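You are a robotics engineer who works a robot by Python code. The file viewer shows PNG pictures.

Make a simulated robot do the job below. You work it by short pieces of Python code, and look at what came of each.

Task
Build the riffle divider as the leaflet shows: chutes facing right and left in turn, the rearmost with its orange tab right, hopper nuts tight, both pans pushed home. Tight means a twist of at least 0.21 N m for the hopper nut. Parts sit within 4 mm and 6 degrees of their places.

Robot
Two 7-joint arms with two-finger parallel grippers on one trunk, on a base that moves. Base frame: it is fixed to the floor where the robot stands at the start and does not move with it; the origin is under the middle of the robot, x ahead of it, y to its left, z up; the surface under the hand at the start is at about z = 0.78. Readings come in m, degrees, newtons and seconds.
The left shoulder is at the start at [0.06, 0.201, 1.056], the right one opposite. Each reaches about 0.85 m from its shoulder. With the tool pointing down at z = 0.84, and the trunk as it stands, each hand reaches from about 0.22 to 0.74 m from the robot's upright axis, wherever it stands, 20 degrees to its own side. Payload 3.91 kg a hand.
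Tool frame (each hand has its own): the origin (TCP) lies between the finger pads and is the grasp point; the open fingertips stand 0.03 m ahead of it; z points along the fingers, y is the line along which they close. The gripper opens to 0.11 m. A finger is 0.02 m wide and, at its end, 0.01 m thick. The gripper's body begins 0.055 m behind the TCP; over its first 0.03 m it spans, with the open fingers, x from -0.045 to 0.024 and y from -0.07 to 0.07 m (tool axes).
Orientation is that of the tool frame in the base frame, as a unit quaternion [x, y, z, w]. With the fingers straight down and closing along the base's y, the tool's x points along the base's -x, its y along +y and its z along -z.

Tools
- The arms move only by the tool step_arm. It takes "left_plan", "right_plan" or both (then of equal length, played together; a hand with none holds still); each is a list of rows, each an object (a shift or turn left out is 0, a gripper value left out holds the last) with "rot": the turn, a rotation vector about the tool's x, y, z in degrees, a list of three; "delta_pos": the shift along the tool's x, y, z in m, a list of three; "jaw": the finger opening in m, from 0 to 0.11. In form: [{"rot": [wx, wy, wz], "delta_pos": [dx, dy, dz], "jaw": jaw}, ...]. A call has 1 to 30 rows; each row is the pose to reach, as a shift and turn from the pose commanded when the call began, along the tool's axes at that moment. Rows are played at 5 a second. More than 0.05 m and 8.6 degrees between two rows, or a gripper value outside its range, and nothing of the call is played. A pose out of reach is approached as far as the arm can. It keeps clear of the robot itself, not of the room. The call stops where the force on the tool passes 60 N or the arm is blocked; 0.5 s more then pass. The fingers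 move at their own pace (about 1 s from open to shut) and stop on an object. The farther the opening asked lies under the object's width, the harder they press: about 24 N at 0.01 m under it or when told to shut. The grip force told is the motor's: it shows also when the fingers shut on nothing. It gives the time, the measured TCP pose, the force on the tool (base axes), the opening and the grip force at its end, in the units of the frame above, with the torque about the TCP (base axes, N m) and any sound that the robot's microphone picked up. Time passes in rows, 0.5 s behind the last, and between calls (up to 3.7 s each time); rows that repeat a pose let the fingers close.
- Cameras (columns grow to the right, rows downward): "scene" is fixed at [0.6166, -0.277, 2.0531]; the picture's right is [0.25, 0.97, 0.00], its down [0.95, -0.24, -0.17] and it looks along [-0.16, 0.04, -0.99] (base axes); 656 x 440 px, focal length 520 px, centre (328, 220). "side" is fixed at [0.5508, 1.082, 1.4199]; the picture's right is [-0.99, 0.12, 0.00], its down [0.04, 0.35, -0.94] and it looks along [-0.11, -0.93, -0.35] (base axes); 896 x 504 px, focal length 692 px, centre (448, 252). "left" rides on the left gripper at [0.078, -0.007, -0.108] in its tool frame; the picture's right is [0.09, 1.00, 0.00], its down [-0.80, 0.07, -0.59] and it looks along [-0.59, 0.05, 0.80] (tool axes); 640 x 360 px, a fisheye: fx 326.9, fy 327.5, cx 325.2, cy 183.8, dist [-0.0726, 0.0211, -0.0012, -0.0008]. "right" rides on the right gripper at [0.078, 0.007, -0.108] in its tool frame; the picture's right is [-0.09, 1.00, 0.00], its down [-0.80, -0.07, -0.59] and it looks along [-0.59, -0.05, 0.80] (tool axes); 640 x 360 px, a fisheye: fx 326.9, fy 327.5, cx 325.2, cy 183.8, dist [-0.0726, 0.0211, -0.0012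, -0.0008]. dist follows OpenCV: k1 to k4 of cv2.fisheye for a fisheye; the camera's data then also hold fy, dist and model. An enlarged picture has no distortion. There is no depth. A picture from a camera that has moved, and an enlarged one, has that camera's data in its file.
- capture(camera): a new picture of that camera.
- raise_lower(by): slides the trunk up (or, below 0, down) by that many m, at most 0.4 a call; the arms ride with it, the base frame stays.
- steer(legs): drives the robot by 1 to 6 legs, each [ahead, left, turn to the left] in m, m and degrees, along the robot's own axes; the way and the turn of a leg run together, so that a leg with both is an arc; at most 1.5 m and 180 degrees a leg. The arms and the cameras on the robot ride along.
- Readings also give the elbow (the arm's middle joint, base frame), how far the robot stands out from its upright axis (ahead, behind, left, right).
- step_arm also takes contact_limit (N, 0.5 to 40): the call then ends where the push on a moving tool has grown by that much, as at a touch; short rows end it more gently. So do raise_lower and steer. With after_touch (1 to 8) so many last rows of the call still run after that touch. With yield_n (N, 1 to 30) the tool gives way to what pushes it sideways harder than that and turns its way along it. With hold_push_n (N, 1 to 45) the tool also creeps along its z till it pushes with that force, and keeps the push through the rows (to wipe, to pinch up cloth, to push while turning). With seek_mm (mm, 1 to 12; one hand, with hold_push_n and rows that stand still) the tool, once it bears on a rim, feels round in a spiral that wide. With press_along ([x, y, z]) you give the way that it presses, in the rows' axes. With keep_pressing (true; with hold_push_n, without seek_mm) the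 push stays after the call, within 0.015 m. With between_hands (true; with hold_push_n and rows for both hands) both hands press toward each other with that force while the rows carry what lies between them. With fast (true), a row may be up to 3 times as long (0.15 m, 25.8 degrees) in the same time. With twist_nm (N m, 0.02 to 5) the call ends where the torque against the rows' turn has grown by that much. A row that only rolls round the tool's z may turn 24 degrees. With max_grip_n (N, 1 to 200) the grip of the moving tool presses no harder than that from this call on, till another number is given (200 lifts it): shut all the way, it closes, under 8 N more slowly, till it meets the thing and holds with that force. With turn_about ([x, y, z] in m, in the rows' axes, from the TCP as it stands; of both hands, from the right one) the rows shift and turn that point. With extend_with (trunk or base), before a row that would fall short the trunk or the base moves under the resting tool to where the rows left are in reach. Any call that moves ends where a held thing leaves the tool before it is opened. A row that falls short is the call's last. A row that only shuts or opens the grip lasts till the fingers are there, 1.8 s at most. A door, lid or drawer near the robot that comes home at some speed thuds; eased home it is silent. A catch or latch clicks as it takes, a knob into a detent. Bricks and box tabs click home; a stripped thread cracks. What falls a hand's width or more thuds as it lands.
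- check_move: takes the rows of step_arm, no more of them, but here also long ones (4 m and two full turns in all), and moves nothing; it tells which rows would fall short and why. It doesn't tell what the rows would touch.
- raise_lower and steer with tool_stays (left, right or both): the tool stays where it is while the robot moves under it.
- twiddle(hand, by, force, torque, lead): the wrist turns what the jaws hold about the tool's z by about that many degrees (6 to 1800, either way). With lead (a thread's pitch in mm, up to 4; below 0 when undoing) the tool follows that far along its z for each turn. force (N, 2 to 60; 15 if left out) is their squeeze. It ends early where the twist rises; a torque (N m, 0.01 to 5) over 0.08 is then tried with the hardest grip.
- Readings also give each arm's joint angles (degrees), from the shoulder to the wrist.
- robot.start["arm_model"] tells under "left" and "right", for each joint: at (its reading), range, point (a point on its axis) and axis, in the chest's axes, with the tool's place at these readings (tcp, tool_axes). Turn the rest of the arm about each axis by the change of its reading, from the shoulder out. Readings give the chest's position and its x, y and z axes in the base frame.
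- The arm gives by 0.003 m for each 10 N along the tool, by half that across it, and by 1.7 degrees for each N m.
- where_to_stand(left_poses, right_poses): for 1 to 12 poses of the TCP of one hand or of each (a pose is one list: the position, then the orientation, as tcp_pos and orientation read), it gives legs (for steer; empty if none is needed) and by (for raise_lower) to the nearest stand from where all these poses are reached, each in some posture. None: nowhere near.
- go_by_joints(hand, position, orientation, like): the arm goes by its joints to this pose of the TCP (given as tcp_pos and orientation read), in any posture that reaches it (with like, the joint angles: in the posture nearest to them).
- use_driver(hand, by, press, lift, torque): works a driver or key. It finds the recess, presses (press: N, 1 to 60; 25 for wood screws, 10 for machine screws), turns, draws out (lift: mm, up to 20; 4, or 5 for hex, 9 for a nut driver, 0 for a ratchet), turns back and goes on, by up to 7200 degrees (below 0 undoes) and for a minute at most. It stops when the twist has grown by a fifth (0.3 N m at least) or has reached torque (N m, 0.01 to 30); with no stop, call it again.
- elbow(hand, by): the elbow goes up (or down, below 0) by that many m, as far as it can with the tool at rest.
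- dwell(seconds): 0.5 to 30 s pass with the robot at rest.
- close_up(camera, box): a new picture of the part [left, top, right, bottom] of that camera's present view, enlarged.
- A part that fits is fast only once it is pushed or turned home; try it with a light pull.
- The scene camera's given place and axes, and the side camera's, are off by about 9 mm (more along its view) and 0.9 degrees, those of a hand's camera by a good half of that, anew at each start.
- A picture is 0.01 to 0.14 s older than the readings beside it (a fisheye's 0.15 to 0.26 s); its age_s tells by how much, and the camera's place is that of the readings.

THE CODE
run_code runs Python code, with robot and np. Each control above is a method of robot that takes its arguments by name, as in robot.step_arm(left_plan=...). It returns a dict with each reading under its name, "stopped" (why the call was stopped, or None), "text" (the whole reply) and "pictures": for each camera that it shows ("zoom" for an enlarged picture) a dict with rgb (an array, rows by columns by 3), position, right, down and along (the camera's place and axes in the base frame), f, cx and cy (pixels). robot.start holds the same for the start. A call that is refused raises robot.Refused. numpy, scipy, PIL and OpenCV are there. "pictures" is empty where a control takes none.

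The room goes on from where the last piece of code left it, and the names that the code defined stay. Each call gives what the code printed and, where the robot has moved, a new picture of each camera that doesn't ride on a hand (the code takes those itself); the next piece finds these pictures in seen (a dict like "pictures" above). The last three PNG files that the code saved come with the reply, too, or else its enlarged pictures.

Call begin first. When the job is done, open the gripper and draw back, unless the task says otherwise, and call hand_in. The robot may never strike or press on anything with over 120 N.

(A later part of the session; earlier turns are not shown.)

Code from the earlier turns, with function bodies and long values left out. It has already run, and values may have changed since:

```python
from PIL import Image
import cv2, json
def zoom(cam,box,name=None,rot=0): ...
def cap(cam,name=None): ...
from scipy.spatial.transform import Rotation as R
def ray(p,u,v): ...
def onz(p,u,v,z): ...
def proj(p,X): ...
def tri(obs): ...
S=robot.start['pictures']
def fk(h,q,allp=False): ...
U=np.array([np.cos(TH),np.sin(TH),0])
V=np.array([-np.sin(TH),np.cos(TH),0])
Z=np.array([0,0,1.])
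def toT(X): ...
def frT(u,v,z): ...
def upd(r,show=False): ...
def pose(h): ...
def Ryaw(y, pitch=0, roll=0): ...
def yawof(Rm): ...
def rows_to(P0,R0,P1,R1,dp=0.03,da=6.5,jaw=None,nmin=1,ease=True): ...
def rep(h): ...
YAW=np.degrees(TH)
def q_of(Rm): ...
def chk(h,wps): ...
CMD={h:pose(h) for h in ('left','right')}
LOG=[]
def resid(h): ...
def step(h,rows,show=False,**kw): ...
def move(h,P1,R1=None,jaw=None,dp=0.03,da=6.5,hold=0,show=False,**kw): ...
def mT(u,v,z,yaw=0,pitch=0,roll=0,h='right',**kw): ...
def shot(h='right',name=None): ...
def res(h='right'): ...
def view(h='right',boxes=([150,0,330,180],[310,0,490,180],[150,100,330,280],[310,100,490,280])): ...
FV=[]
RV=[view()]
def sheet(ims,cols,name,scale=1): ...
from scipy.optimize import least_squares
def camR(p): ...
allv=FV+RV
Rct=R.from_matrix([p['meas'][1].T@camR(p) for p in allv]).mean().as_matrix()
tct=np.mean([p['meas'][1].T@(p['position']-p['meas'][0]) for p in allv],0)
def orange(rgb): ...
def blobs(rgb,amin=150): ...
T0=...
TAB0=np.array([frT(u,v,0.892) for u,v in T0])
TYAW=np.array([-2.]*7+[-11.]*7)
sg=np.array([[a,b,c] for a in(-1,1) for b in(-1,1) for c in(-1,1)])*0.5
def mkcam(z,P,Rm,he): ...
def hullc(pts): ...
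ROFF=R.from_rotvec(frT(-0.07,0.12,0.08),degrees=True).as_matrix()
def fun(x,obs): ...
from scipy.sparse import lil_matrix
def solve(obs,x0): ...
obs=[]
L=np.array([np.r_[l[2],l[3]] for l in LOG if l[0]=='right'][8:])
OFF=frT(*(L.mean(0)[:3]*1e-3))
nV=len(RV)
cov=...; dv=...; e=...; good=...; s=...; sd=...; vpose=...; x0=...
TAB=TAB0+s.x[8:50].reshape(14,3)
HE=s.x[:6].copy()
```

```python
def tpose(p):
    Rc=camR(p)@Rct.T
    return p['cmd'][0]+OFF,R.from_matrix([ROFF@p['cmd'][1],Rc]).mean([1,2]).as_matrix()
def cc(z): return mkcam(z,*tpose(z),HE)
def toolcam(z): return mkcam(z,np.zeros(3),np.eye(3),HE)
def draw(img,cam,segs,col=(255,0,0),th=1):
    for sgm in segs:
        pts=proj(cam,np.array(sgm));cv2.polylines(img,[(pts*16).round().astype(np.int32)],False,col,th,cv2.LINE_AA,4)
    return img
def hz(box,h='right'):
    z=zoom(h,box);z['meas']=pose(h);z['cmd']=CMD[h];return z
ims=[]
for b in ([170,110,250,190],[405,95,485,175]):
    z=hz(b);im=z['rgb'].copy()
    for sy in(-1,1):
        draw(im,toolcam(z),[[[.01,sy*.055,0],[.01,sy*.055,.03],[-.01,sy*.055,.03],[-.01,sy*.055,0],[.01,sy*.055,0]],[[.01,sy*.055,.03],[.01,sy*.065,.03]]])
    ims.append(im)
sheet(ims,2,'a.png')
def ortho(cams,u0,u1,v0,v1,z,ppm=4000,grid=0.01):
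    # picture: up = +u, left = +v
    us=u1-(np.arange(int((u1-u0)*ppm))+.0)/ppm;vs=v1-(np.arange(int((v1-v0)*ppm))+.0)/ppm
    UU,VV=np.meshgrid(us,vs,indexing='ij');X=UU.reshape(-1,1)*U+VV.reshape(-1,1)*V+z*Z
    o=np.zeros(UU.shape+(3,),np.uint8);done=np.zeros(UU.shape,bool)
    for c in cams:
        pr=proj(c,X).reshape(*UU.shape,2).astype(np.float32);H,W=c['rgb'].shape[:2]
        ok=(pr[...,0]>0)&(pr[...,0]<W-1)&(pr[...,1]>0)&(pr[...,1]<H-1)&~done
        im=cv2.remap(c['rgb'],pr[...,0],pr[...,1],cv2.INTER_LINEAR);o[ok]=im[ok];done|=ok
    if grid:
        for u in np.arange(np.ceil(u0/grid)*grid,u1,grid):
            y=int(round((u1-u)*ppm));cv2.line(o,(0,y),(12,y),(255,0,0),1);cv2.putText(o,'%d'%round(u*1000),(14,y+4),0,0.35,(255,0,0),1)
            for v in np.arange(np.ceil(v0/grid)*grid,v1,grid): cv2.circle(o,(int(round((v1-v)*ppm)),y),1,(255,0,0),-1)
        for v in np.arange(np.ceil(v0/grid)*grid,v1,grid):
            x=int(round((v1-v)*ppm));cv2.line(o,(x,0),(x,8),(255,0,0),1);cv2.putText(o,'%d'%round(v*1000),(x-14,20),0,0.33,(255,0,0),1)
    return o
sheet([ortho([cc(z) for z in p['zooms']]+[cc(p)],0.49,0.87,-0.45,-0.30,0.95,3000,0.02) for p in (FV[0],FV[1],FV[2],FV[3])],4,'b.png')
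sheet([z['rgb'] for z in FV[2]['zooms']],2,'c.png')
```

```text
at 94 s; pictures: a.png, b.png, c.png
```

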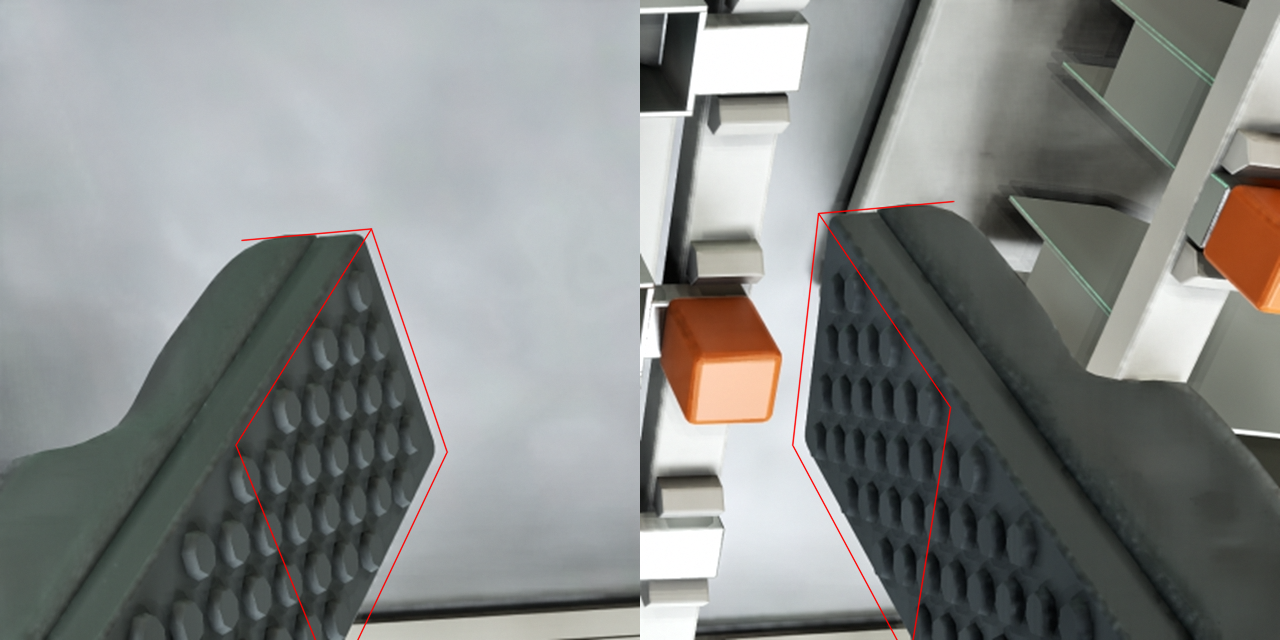

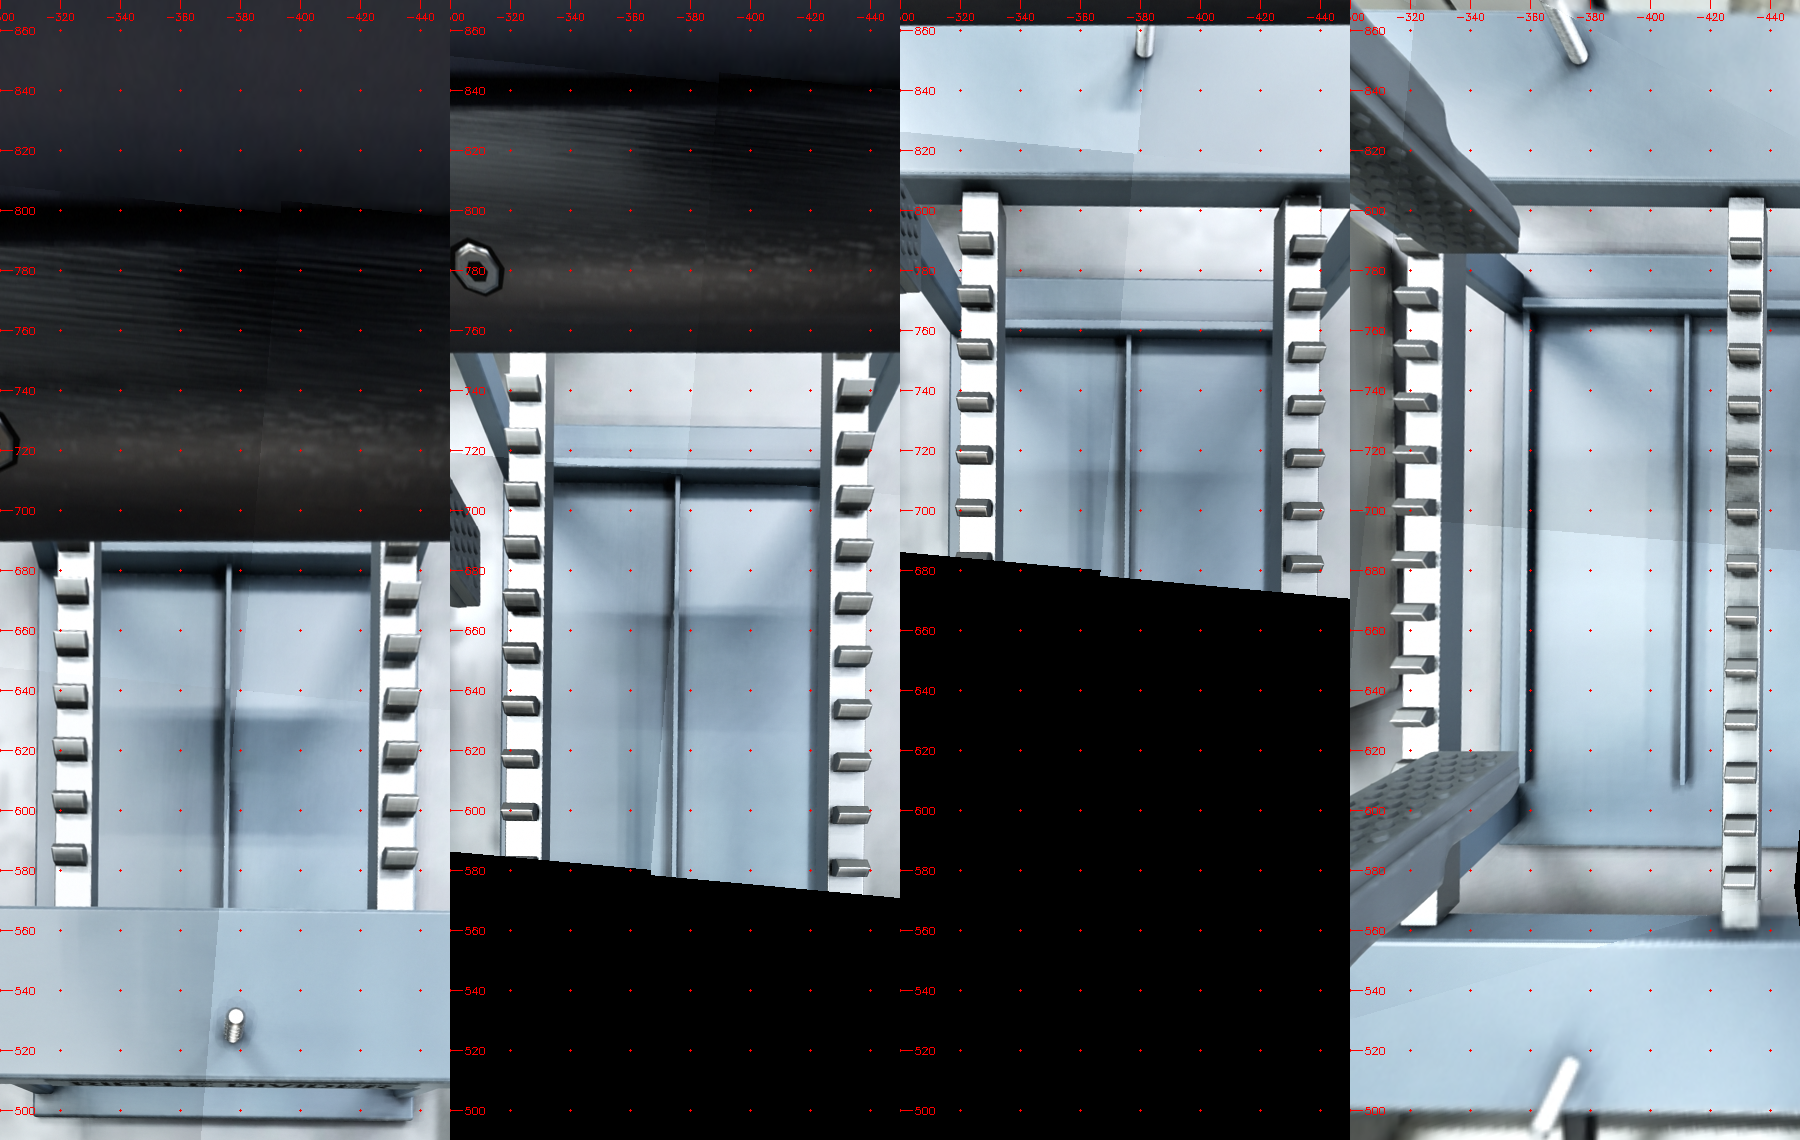

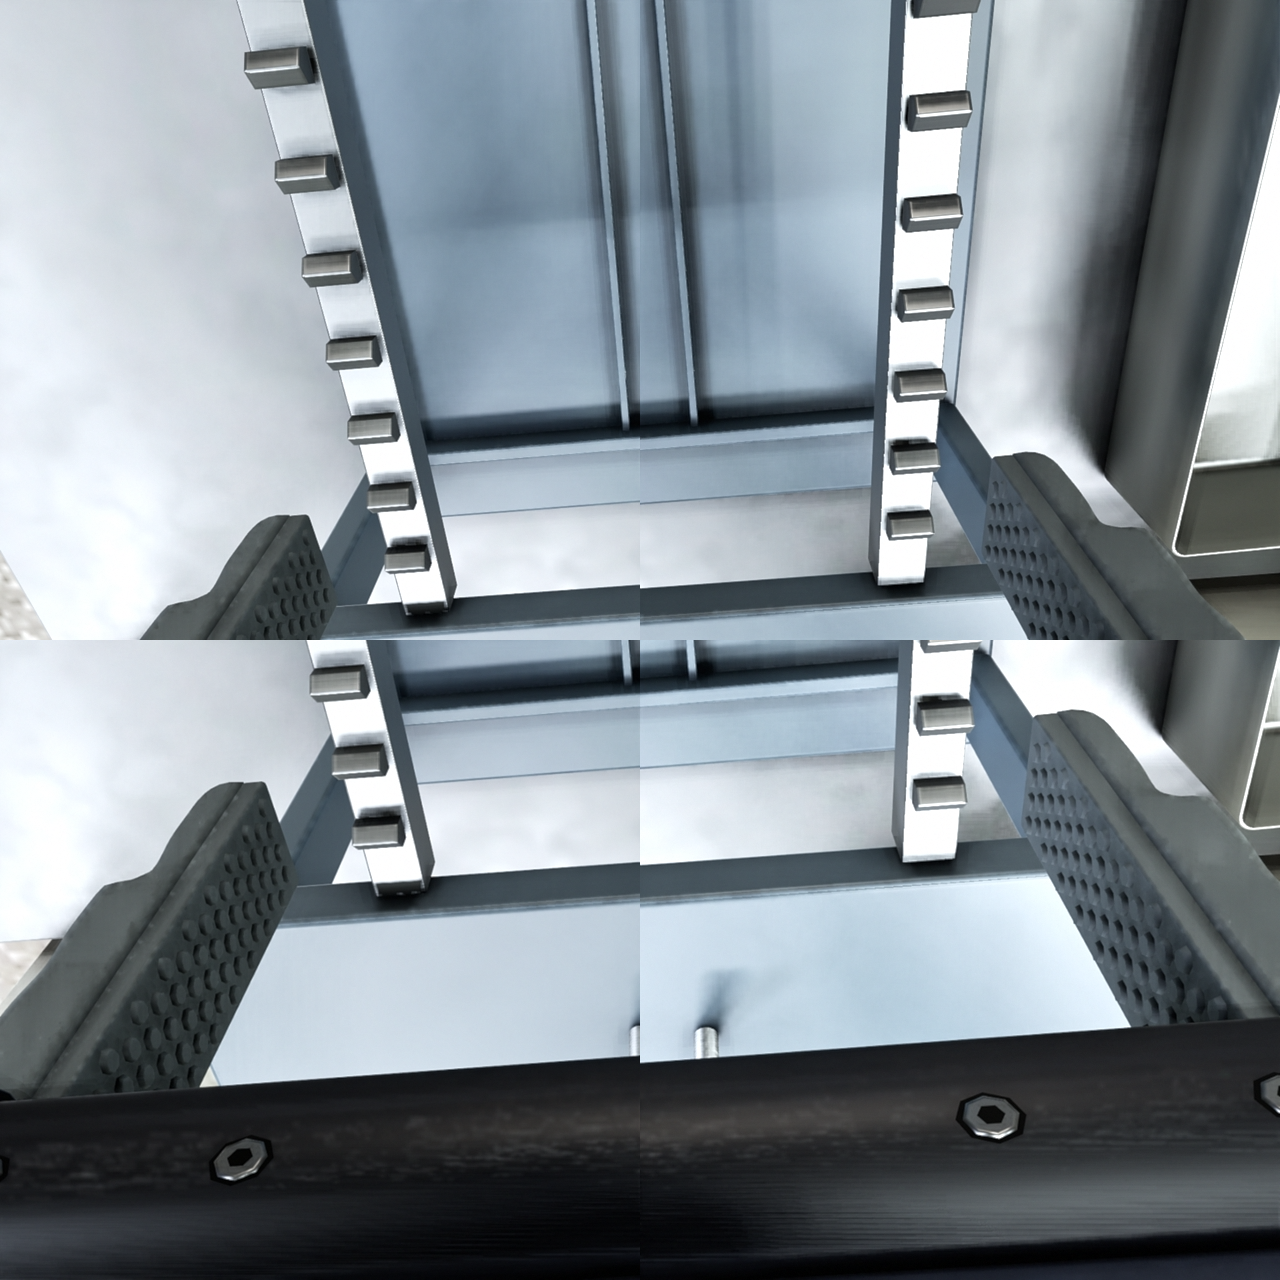

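```python
def cams(p): return [cc(z) for z in p['zooms']]+[cc(p)]
ims=[]
for p in (FV[1],FV[2],FV[3],FV[4]):
    for v0 in (-0.336,-0.444):
        ims.append(ortho(cams(p),0.61,0.74,v0,v0+0.024,0.9585,8000,0.01))
sheet(ims,8,'a.png')
ims=[]
for p in (FV[0],FV[1],FV[2],FV[3]):
    for v0 in (-0.336,-0.444):
        ims.append(ortho(cams(p),*((0.55,0.68) if p is FV[0] or p is FV[1] else (0.69,0.82)),v0,v0+0.024,0.951,8000,0.01))
sheet(ims,8,'b.png')
```

```text
at 94 s; pictures: a.png, b.png
```

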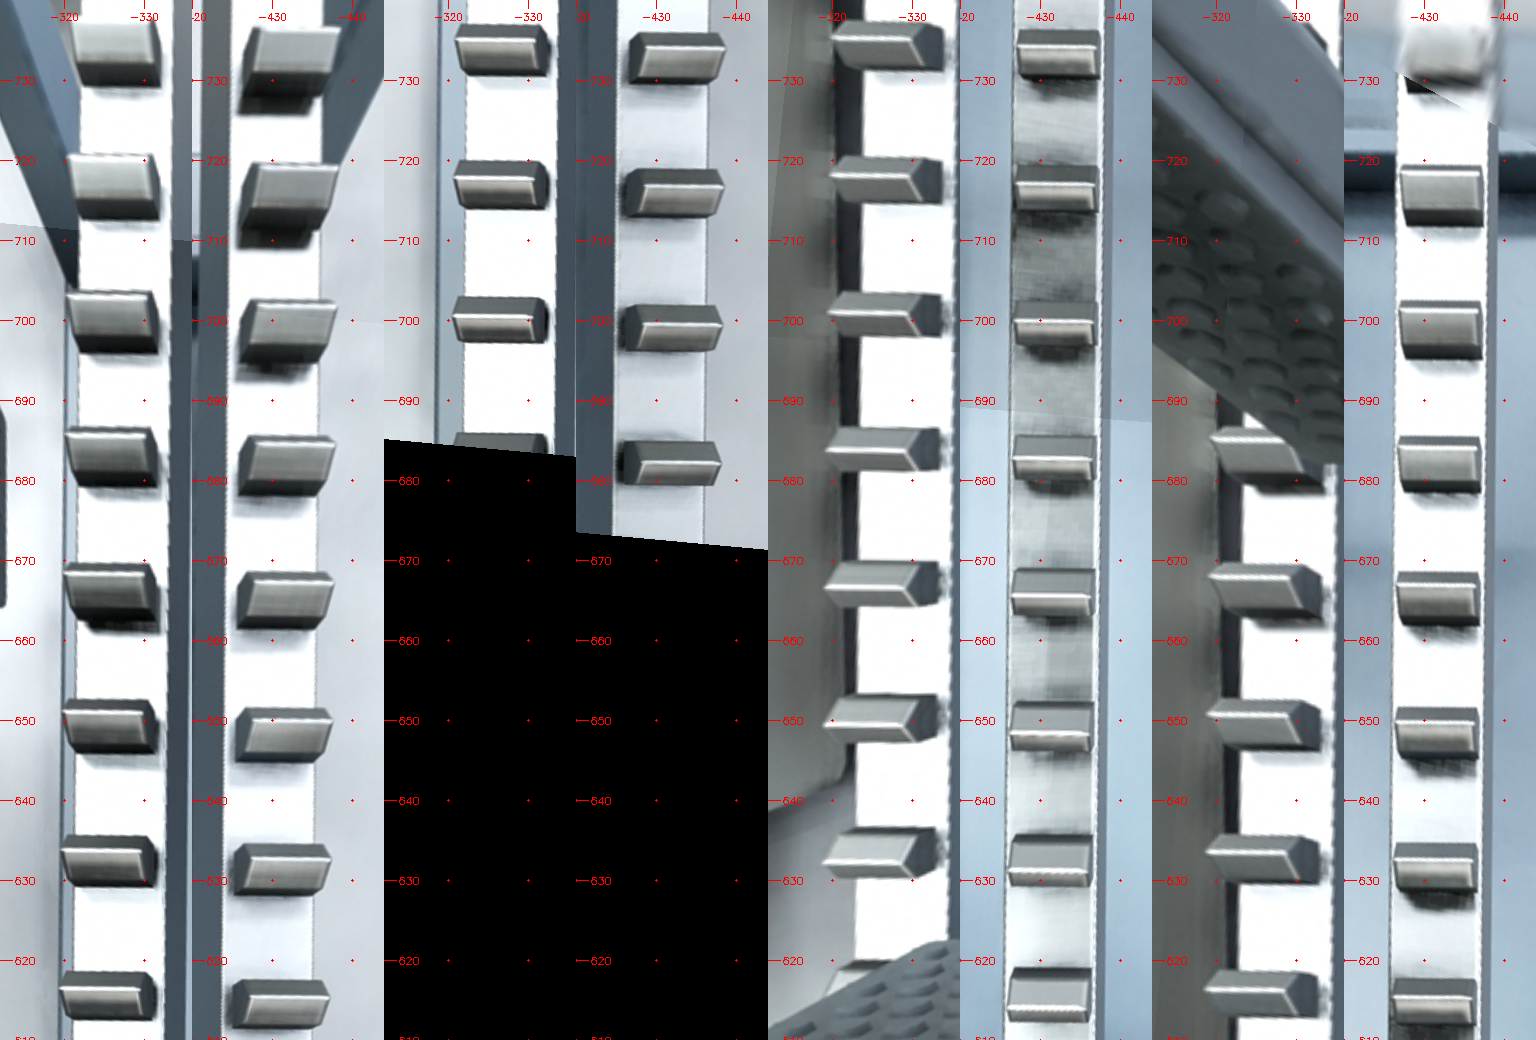

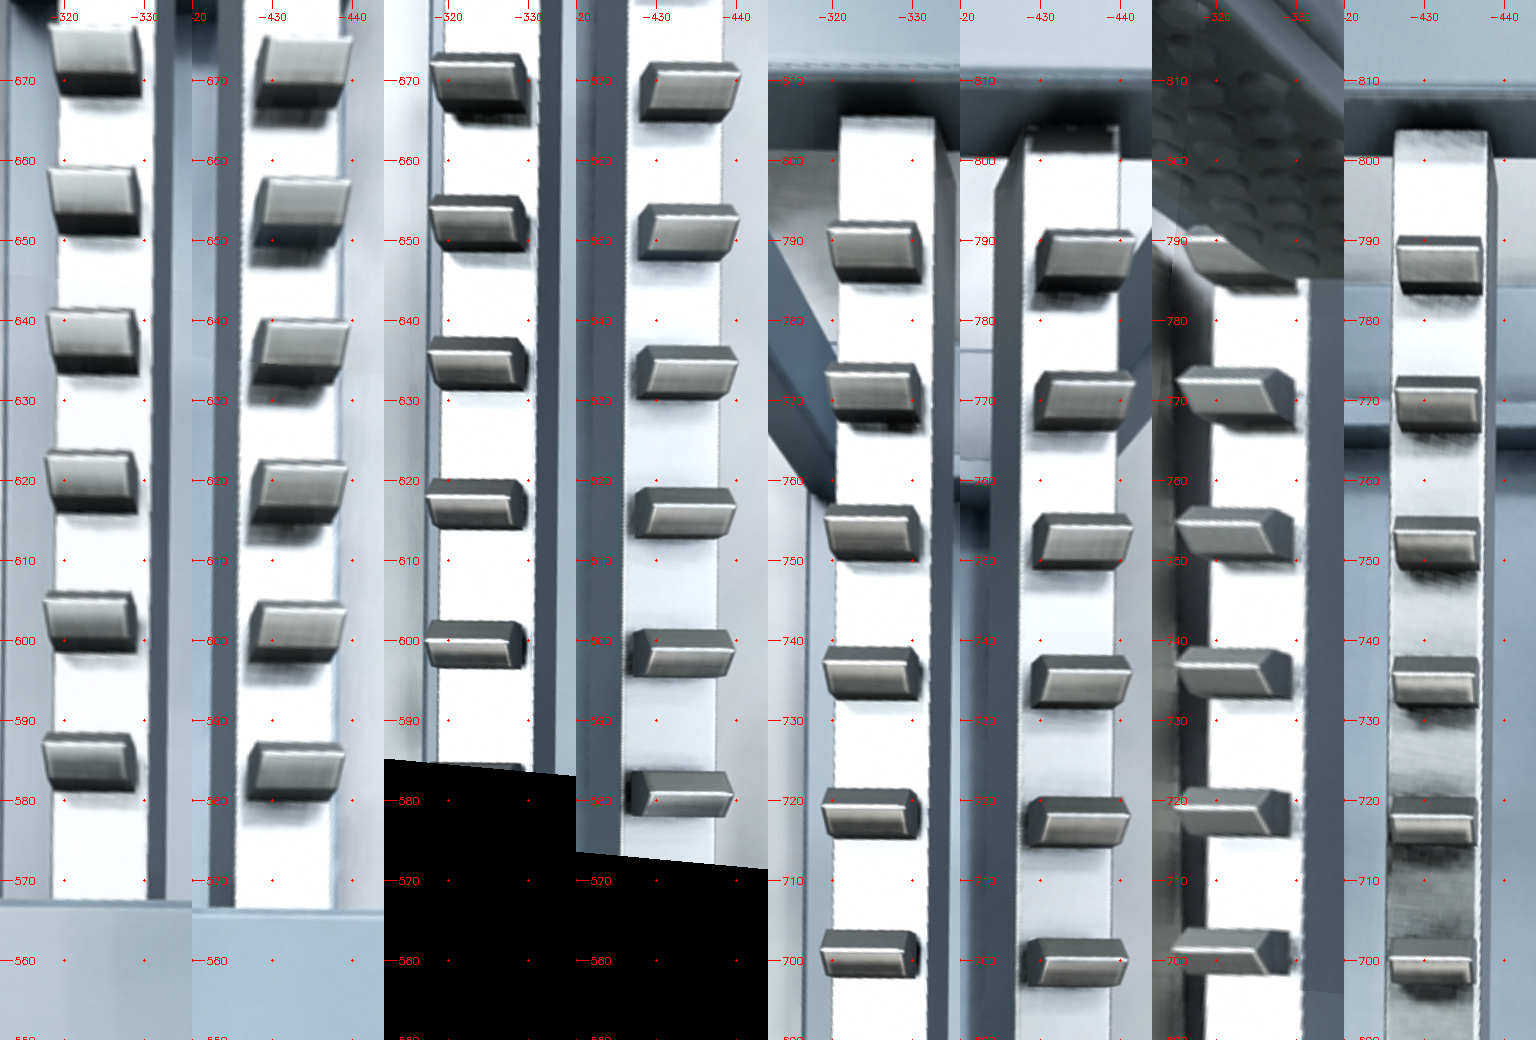

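```python
ims=[ortho(cams(RV[i]),0.385,0.48,0.12,0.26,0.889,7000,0.01) for i in (0,1,7-1,10)]
sheet(ims,2,'a.png')
mT(0.42,0.185,0.98,-3,hold=3,jaw=0.04);res();v=view();RV2=[v]
sheet([z['rgb'] for z in v['zooms']],2,'b.png')
```

```text
res mm [-1.   1.8 -1. ] deg [0.05 0.36 0.32] F [-0.9  0.1  0.3] w 0.0398 g 0.0
at 96 s; pictures: scene, side, a.png, b.png
```

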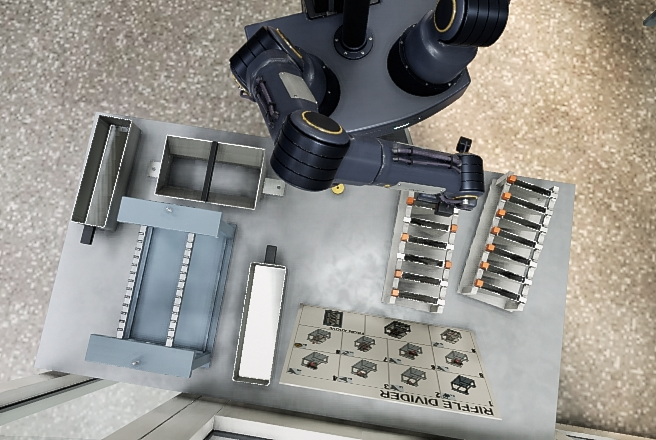

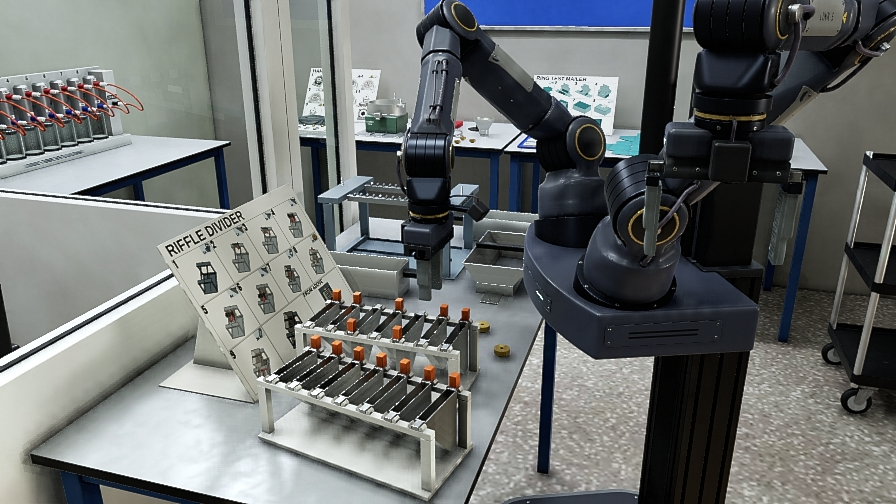

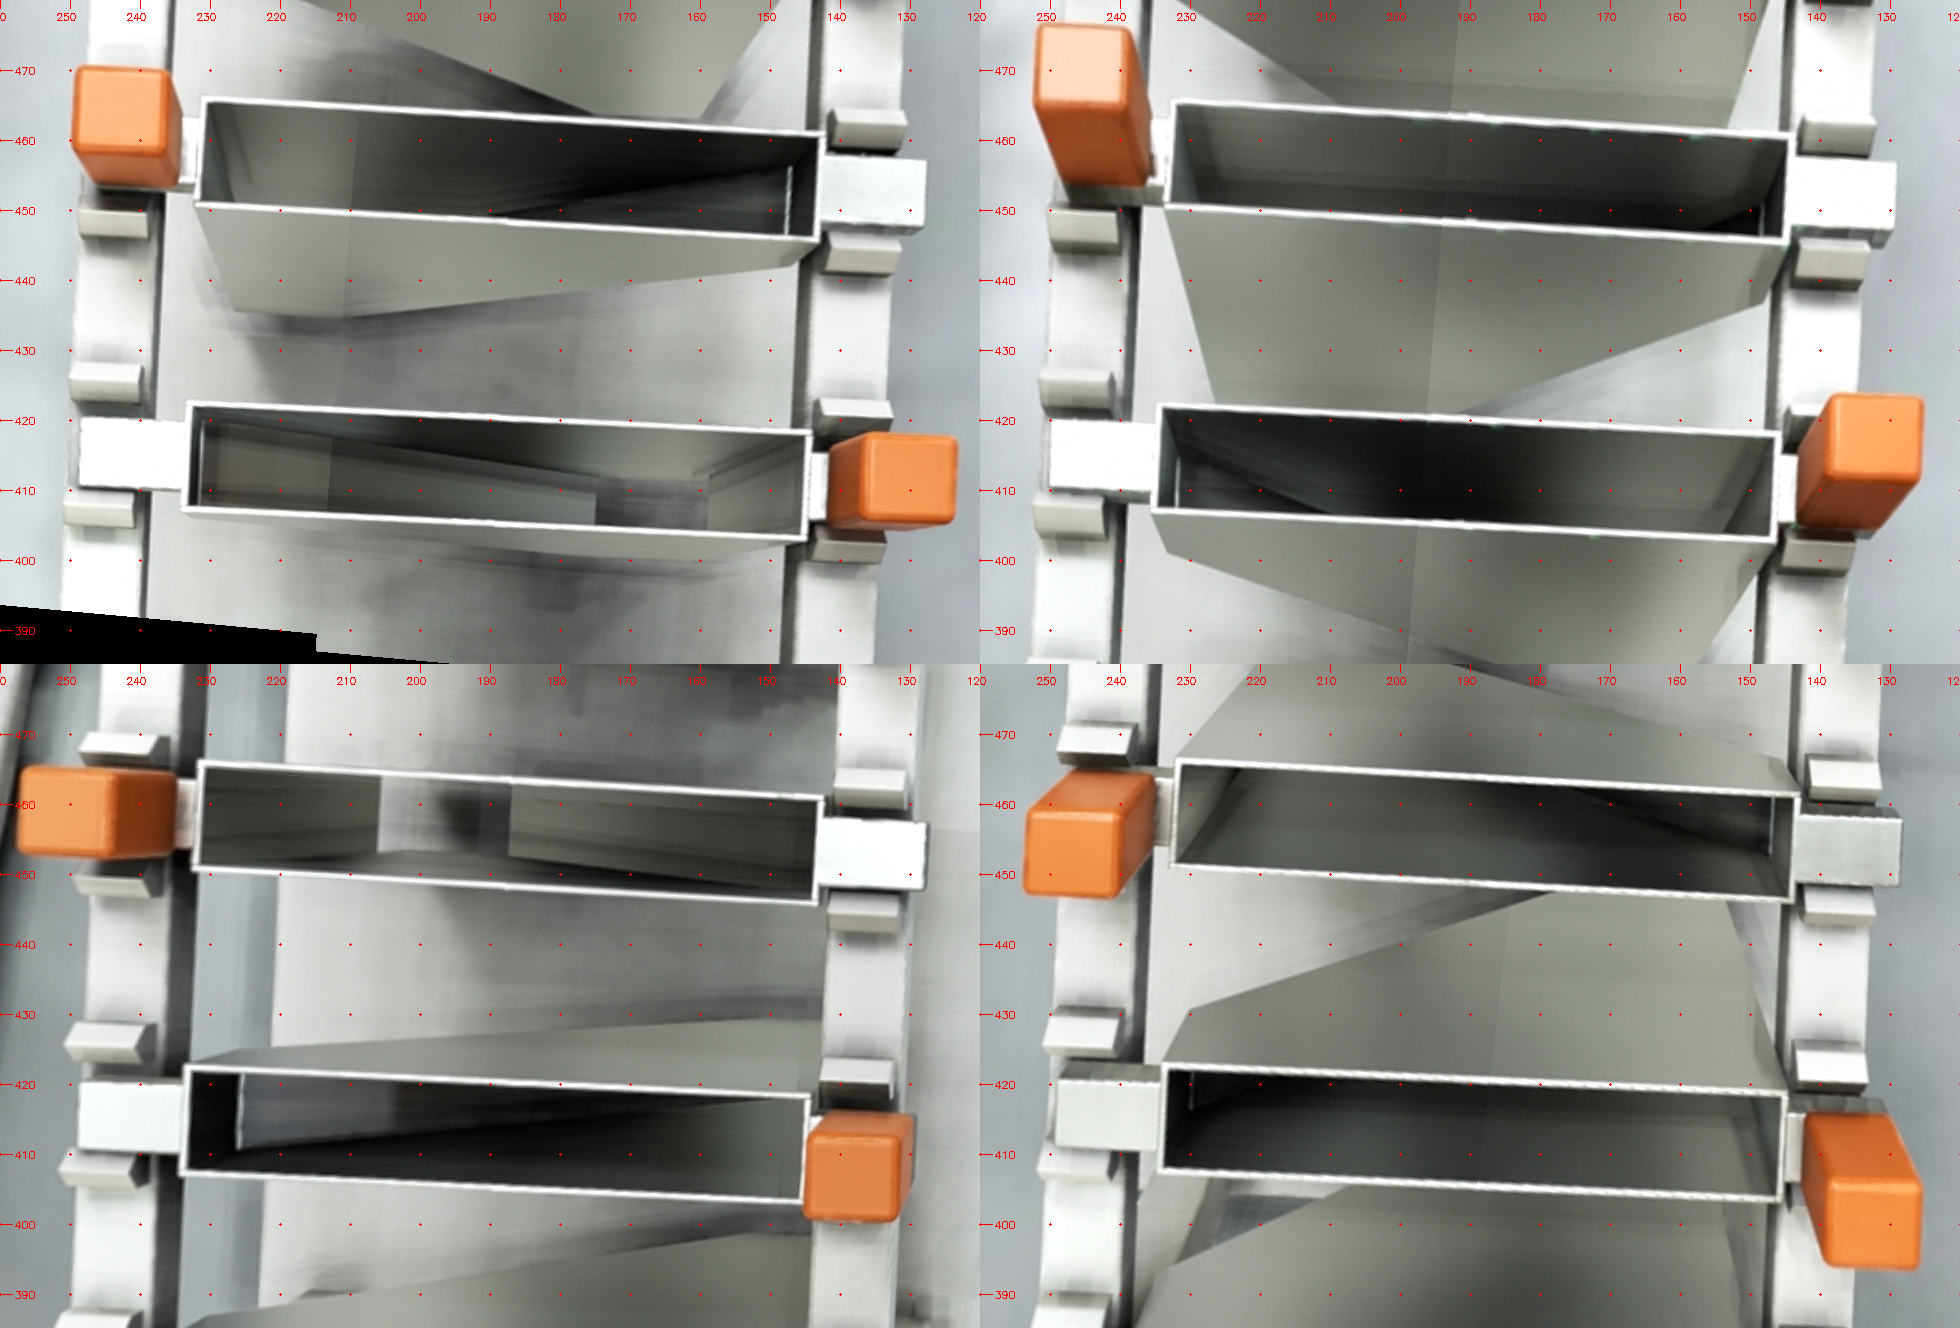

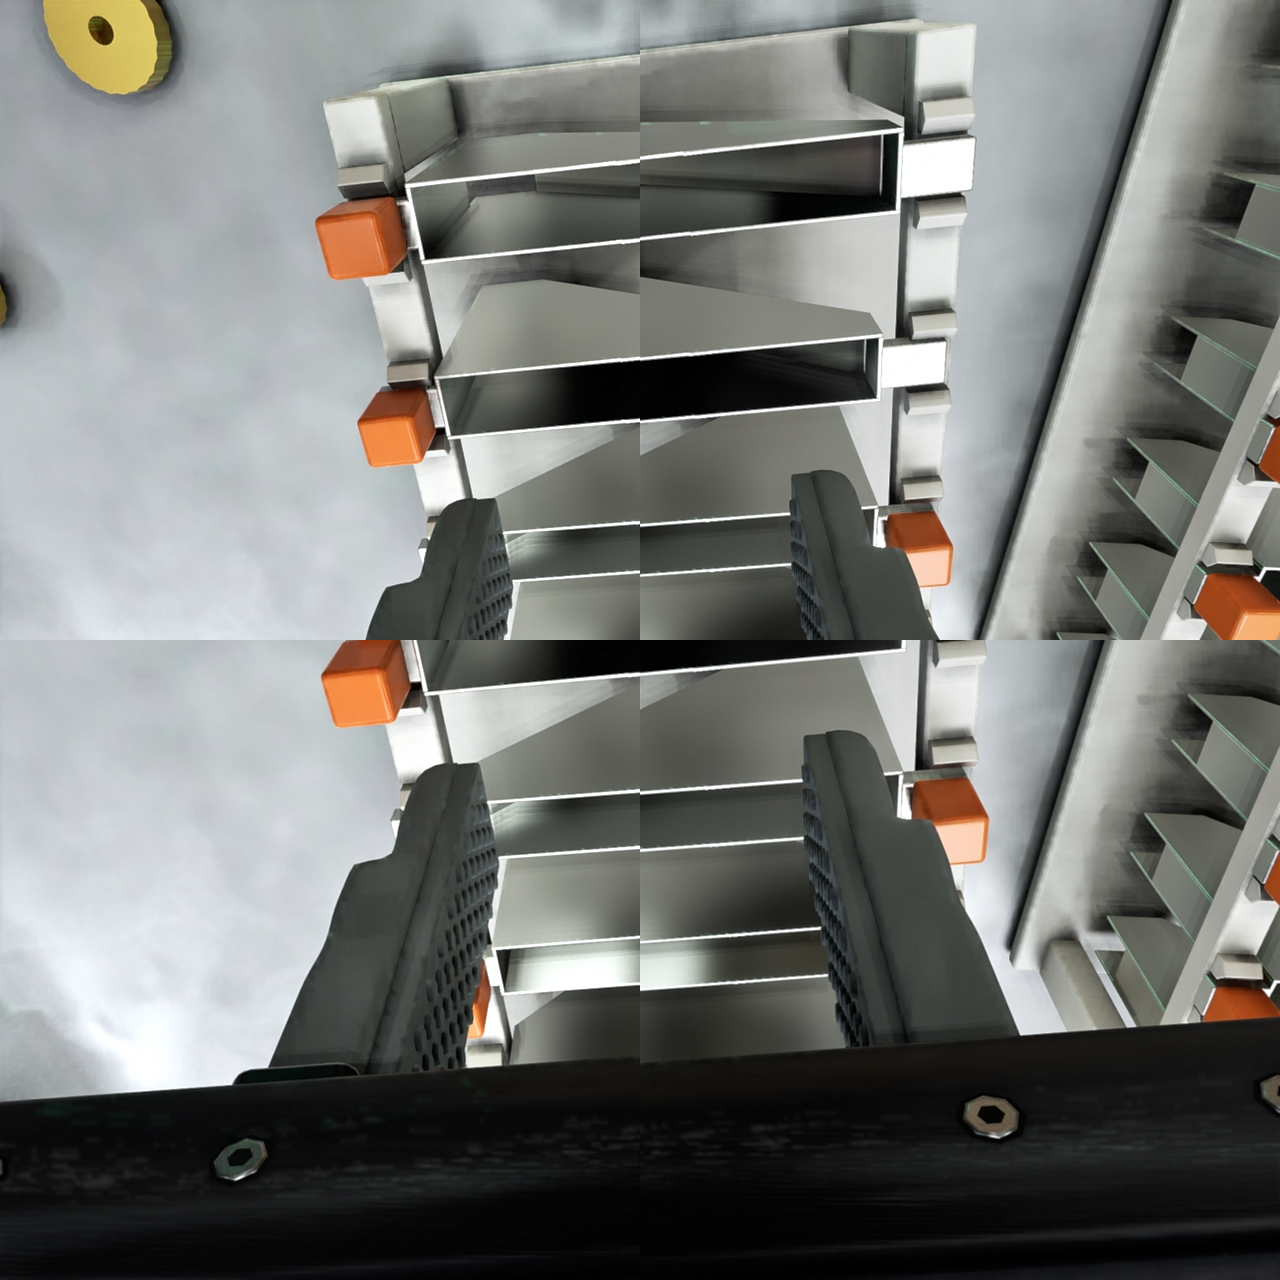

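```python
for p in FV+RV+RV2:
    c=(p['cmd'][0]+OFF,ROFF@p['cmd'][1]);p['cmd']=c
    for z in p['zooms']: z['cmd']=c
CMD['right']=(CMD['right'][0]+OFF,ROFF@CMD['right'][1]);OFF=np.zeros(3);ROFF=np.eye(3);LOG.clear()
TT=toT(TAB);RY=np.array([-2.6]*7+[-11.25]*7)
ZP=0.9235
def tab_in_tool(zt):
    # tab centre in the tool frame, given its depth along tool z
    z=hz([265,70,385,190]);c=toolcam(z);best=None
    for cx,cy,A,cn in blobs(z['rgb']):
        X=onz(c,cx,cy,zt)
        if best is None or np.hypot(*X[:2])<np.hypot(*best[:2]): best=X
    return best,z
k=0
mT(TT[k,0],TT[k,1],0.96,RY[k],jaw=0.032,hold=3);res()
X,z1=tab_in_tool(0.96-0.8987);print(X*1e3)
mT(TT[k,0],TT[k,1],ZP,RY[k],dp=0.008,hold=2,contact_limit=5);res()
X,z2=tab_in_tool(ZP-0.8987);print(X*1e3)
sheet([z1['rgb'],z2['rgb']],2,'a.png')
b=proj(S['side'],TAB[k])[0];zoom('side',[b[0]-75,b[1]-42,b[0]+75,b[1]+42],'b.png');
```

```text
res mm [ 0.5  0.5 -0.7] deg [ 0.02 -0.11  0.03] F [-0.8 -0.2  0.3] w 0.0317 g 0.0
[ 0.7621 -0.0771 61.3   ]
res mm [ 0.8 -0.4  1. ] deg [ 0.13 -0.09  0.03] F [0.1 0.3 0. ] w 0.0317 g 0.0
[ 1.7259 -0.1839 24.8   ]
at 100 s; pictures: scene, side, a.png, b.png
```

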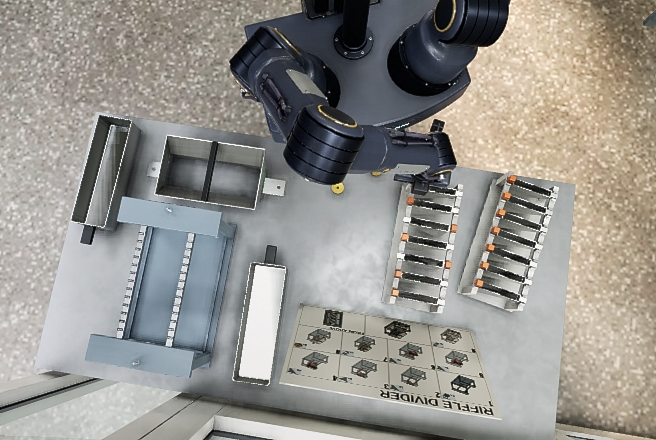

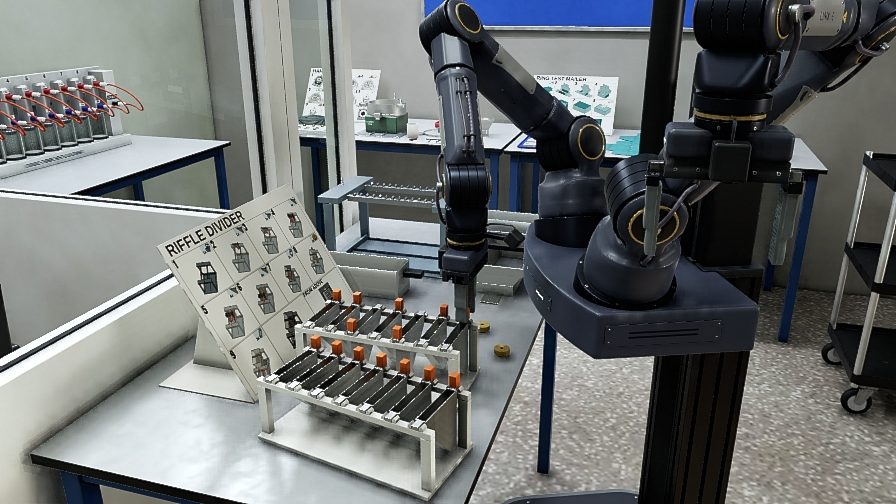

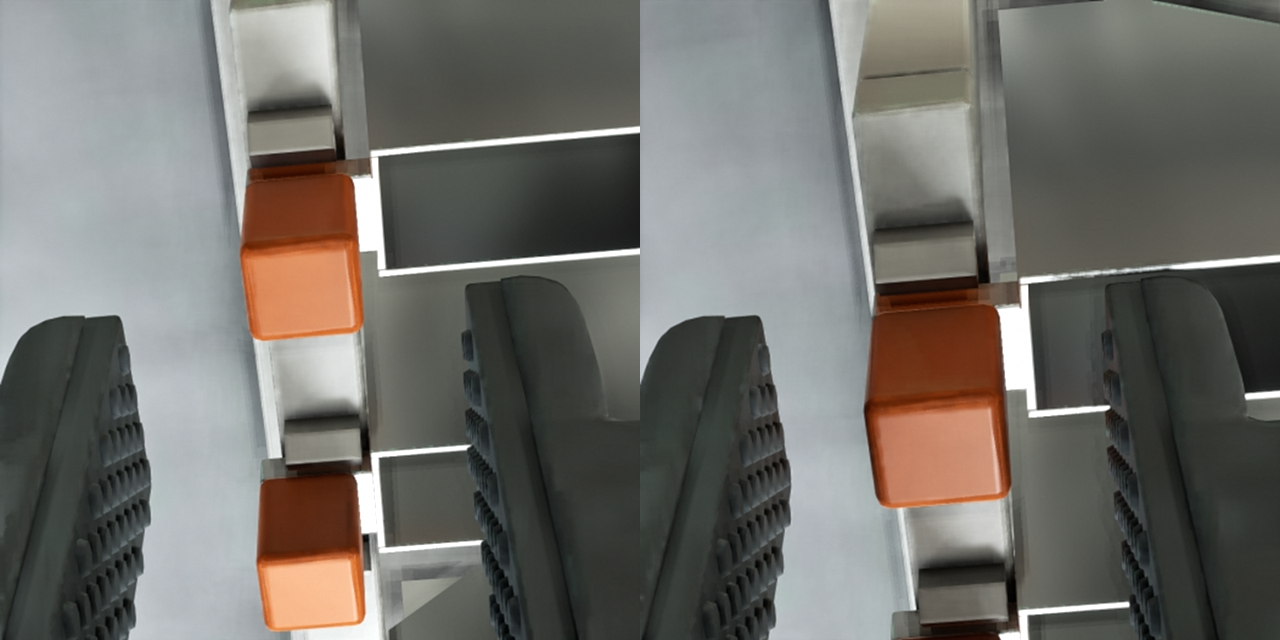

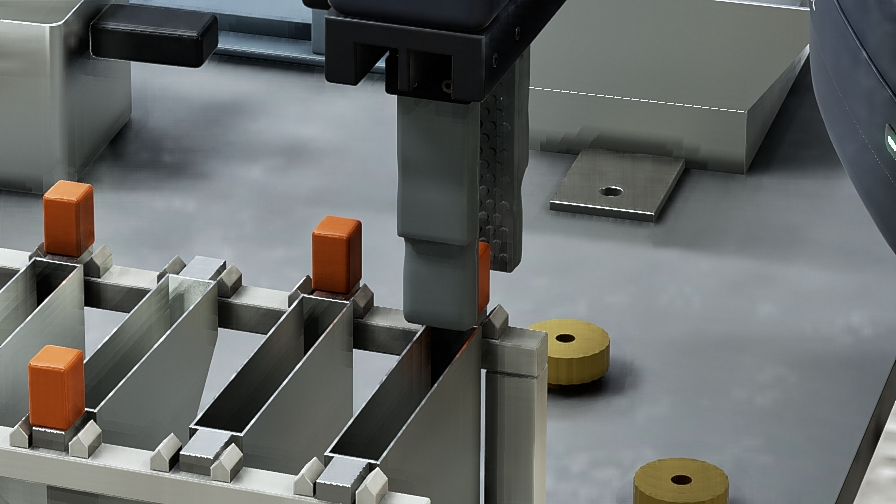

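```python
ZP=0.922
def jaw(w,h='right',n=2,**kw): return step(h,[{'jaw':w}]*n,**kw)
mT(TT[k,0],TT[k,1],ZP,RY[k],hold=1,contact_limit=5)
jaw(0.0,n=3);res();rep('right')
BOX={1:[280,50,580,200],-1:[60,50,360,200]}
def chute_segs(s):
    # chute outline, origin at the tab's axis on rim level; x across, y along, z down
    L0,L1=s*0.008,s*0.0975;w=0.00765
    return [[[w,L0,0],[w,L1,0],[-w,L1,0],[-w,L0,0],[w,L0,0]],[[.005,L1,0],[.005,s*.1128,0],[-.005,s*.1128,0],[-.005,L1,0]],[[w,L0,0],[w,L0,.08]],[[w,L1,0],[w,L1,.015]]]
def inhand(s,name=None):
    z=hz(BOX[s]);im=z['rgb'].copy()
    draw(im,toolcam(z),[np.array(g)+[0,0,ZP-0.8893] for g in chute_segs(s)]);z['ov']=im
    if name: Image.fromarray(im).save(name)
    return z
za=inhand(1)
mT(TT[k,0],TT[k,1],0.94,RY[k],dp=0.006,contact_limit=6);res()
mT(TT[k,0],TT[k,1],1.06,RY[k],dp=0.015,hold=3);res();rep('right')
zb=inhand(1)
sheet([za['ov'],zb['ov'],za['rgb'],zb['rgb']],2,'a.png')
b=proj(S['side'],TAB[k]+[0.02,0.04,0.11])[0];zoom('side',[b[0]-100,b[1]-56,b[0]+100,b[1]+56],'b.png');
```

```text
res mm [ 0.2 -0.   0.6] deg [ 0.02 -0.11  0.03] F [-0.3  0.2  0.2] w 0.0123 g 23.9
right T [0.3698 0.1413 0.9226] yaw -25.77 z [ 0.002   0.0004 -1.    ] F [-0.3  0.2  0.2] M [ 0.   -0.03  0.  ] w 0.0123 g 23.9 q [-26.5, 55.3, 21.6, 113.1, -53.2, 42.1, 116.0] chest z 1.1346
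res mm [-0.4  0.8  0.3] deg [-0.09 -0.13  0.03] F [-0.4  1.4 -1.2] w 0.0123 g 24.1
res mm [ 0.6 -0.7 -0.2] deg [-0.09 -0.13  0.03] F [ 0.2  0.8 -0.3] w 0.0123 g 24.2
right T [0.3702 0.1406 1.0598] yaw -25.77 z [ 0.0023 -0.0016 -1.    ] F [ 0.2  0.8 -0.3] M [-0.02  0.01  0.01] w 0.0123 g 24.2 q [-23.4, 38.9, 34.2, 108.2, -37.0, 62.2, 104.6] chest z 1.1341
at 106 s; pictures: scene, side, a.png, b.png
```

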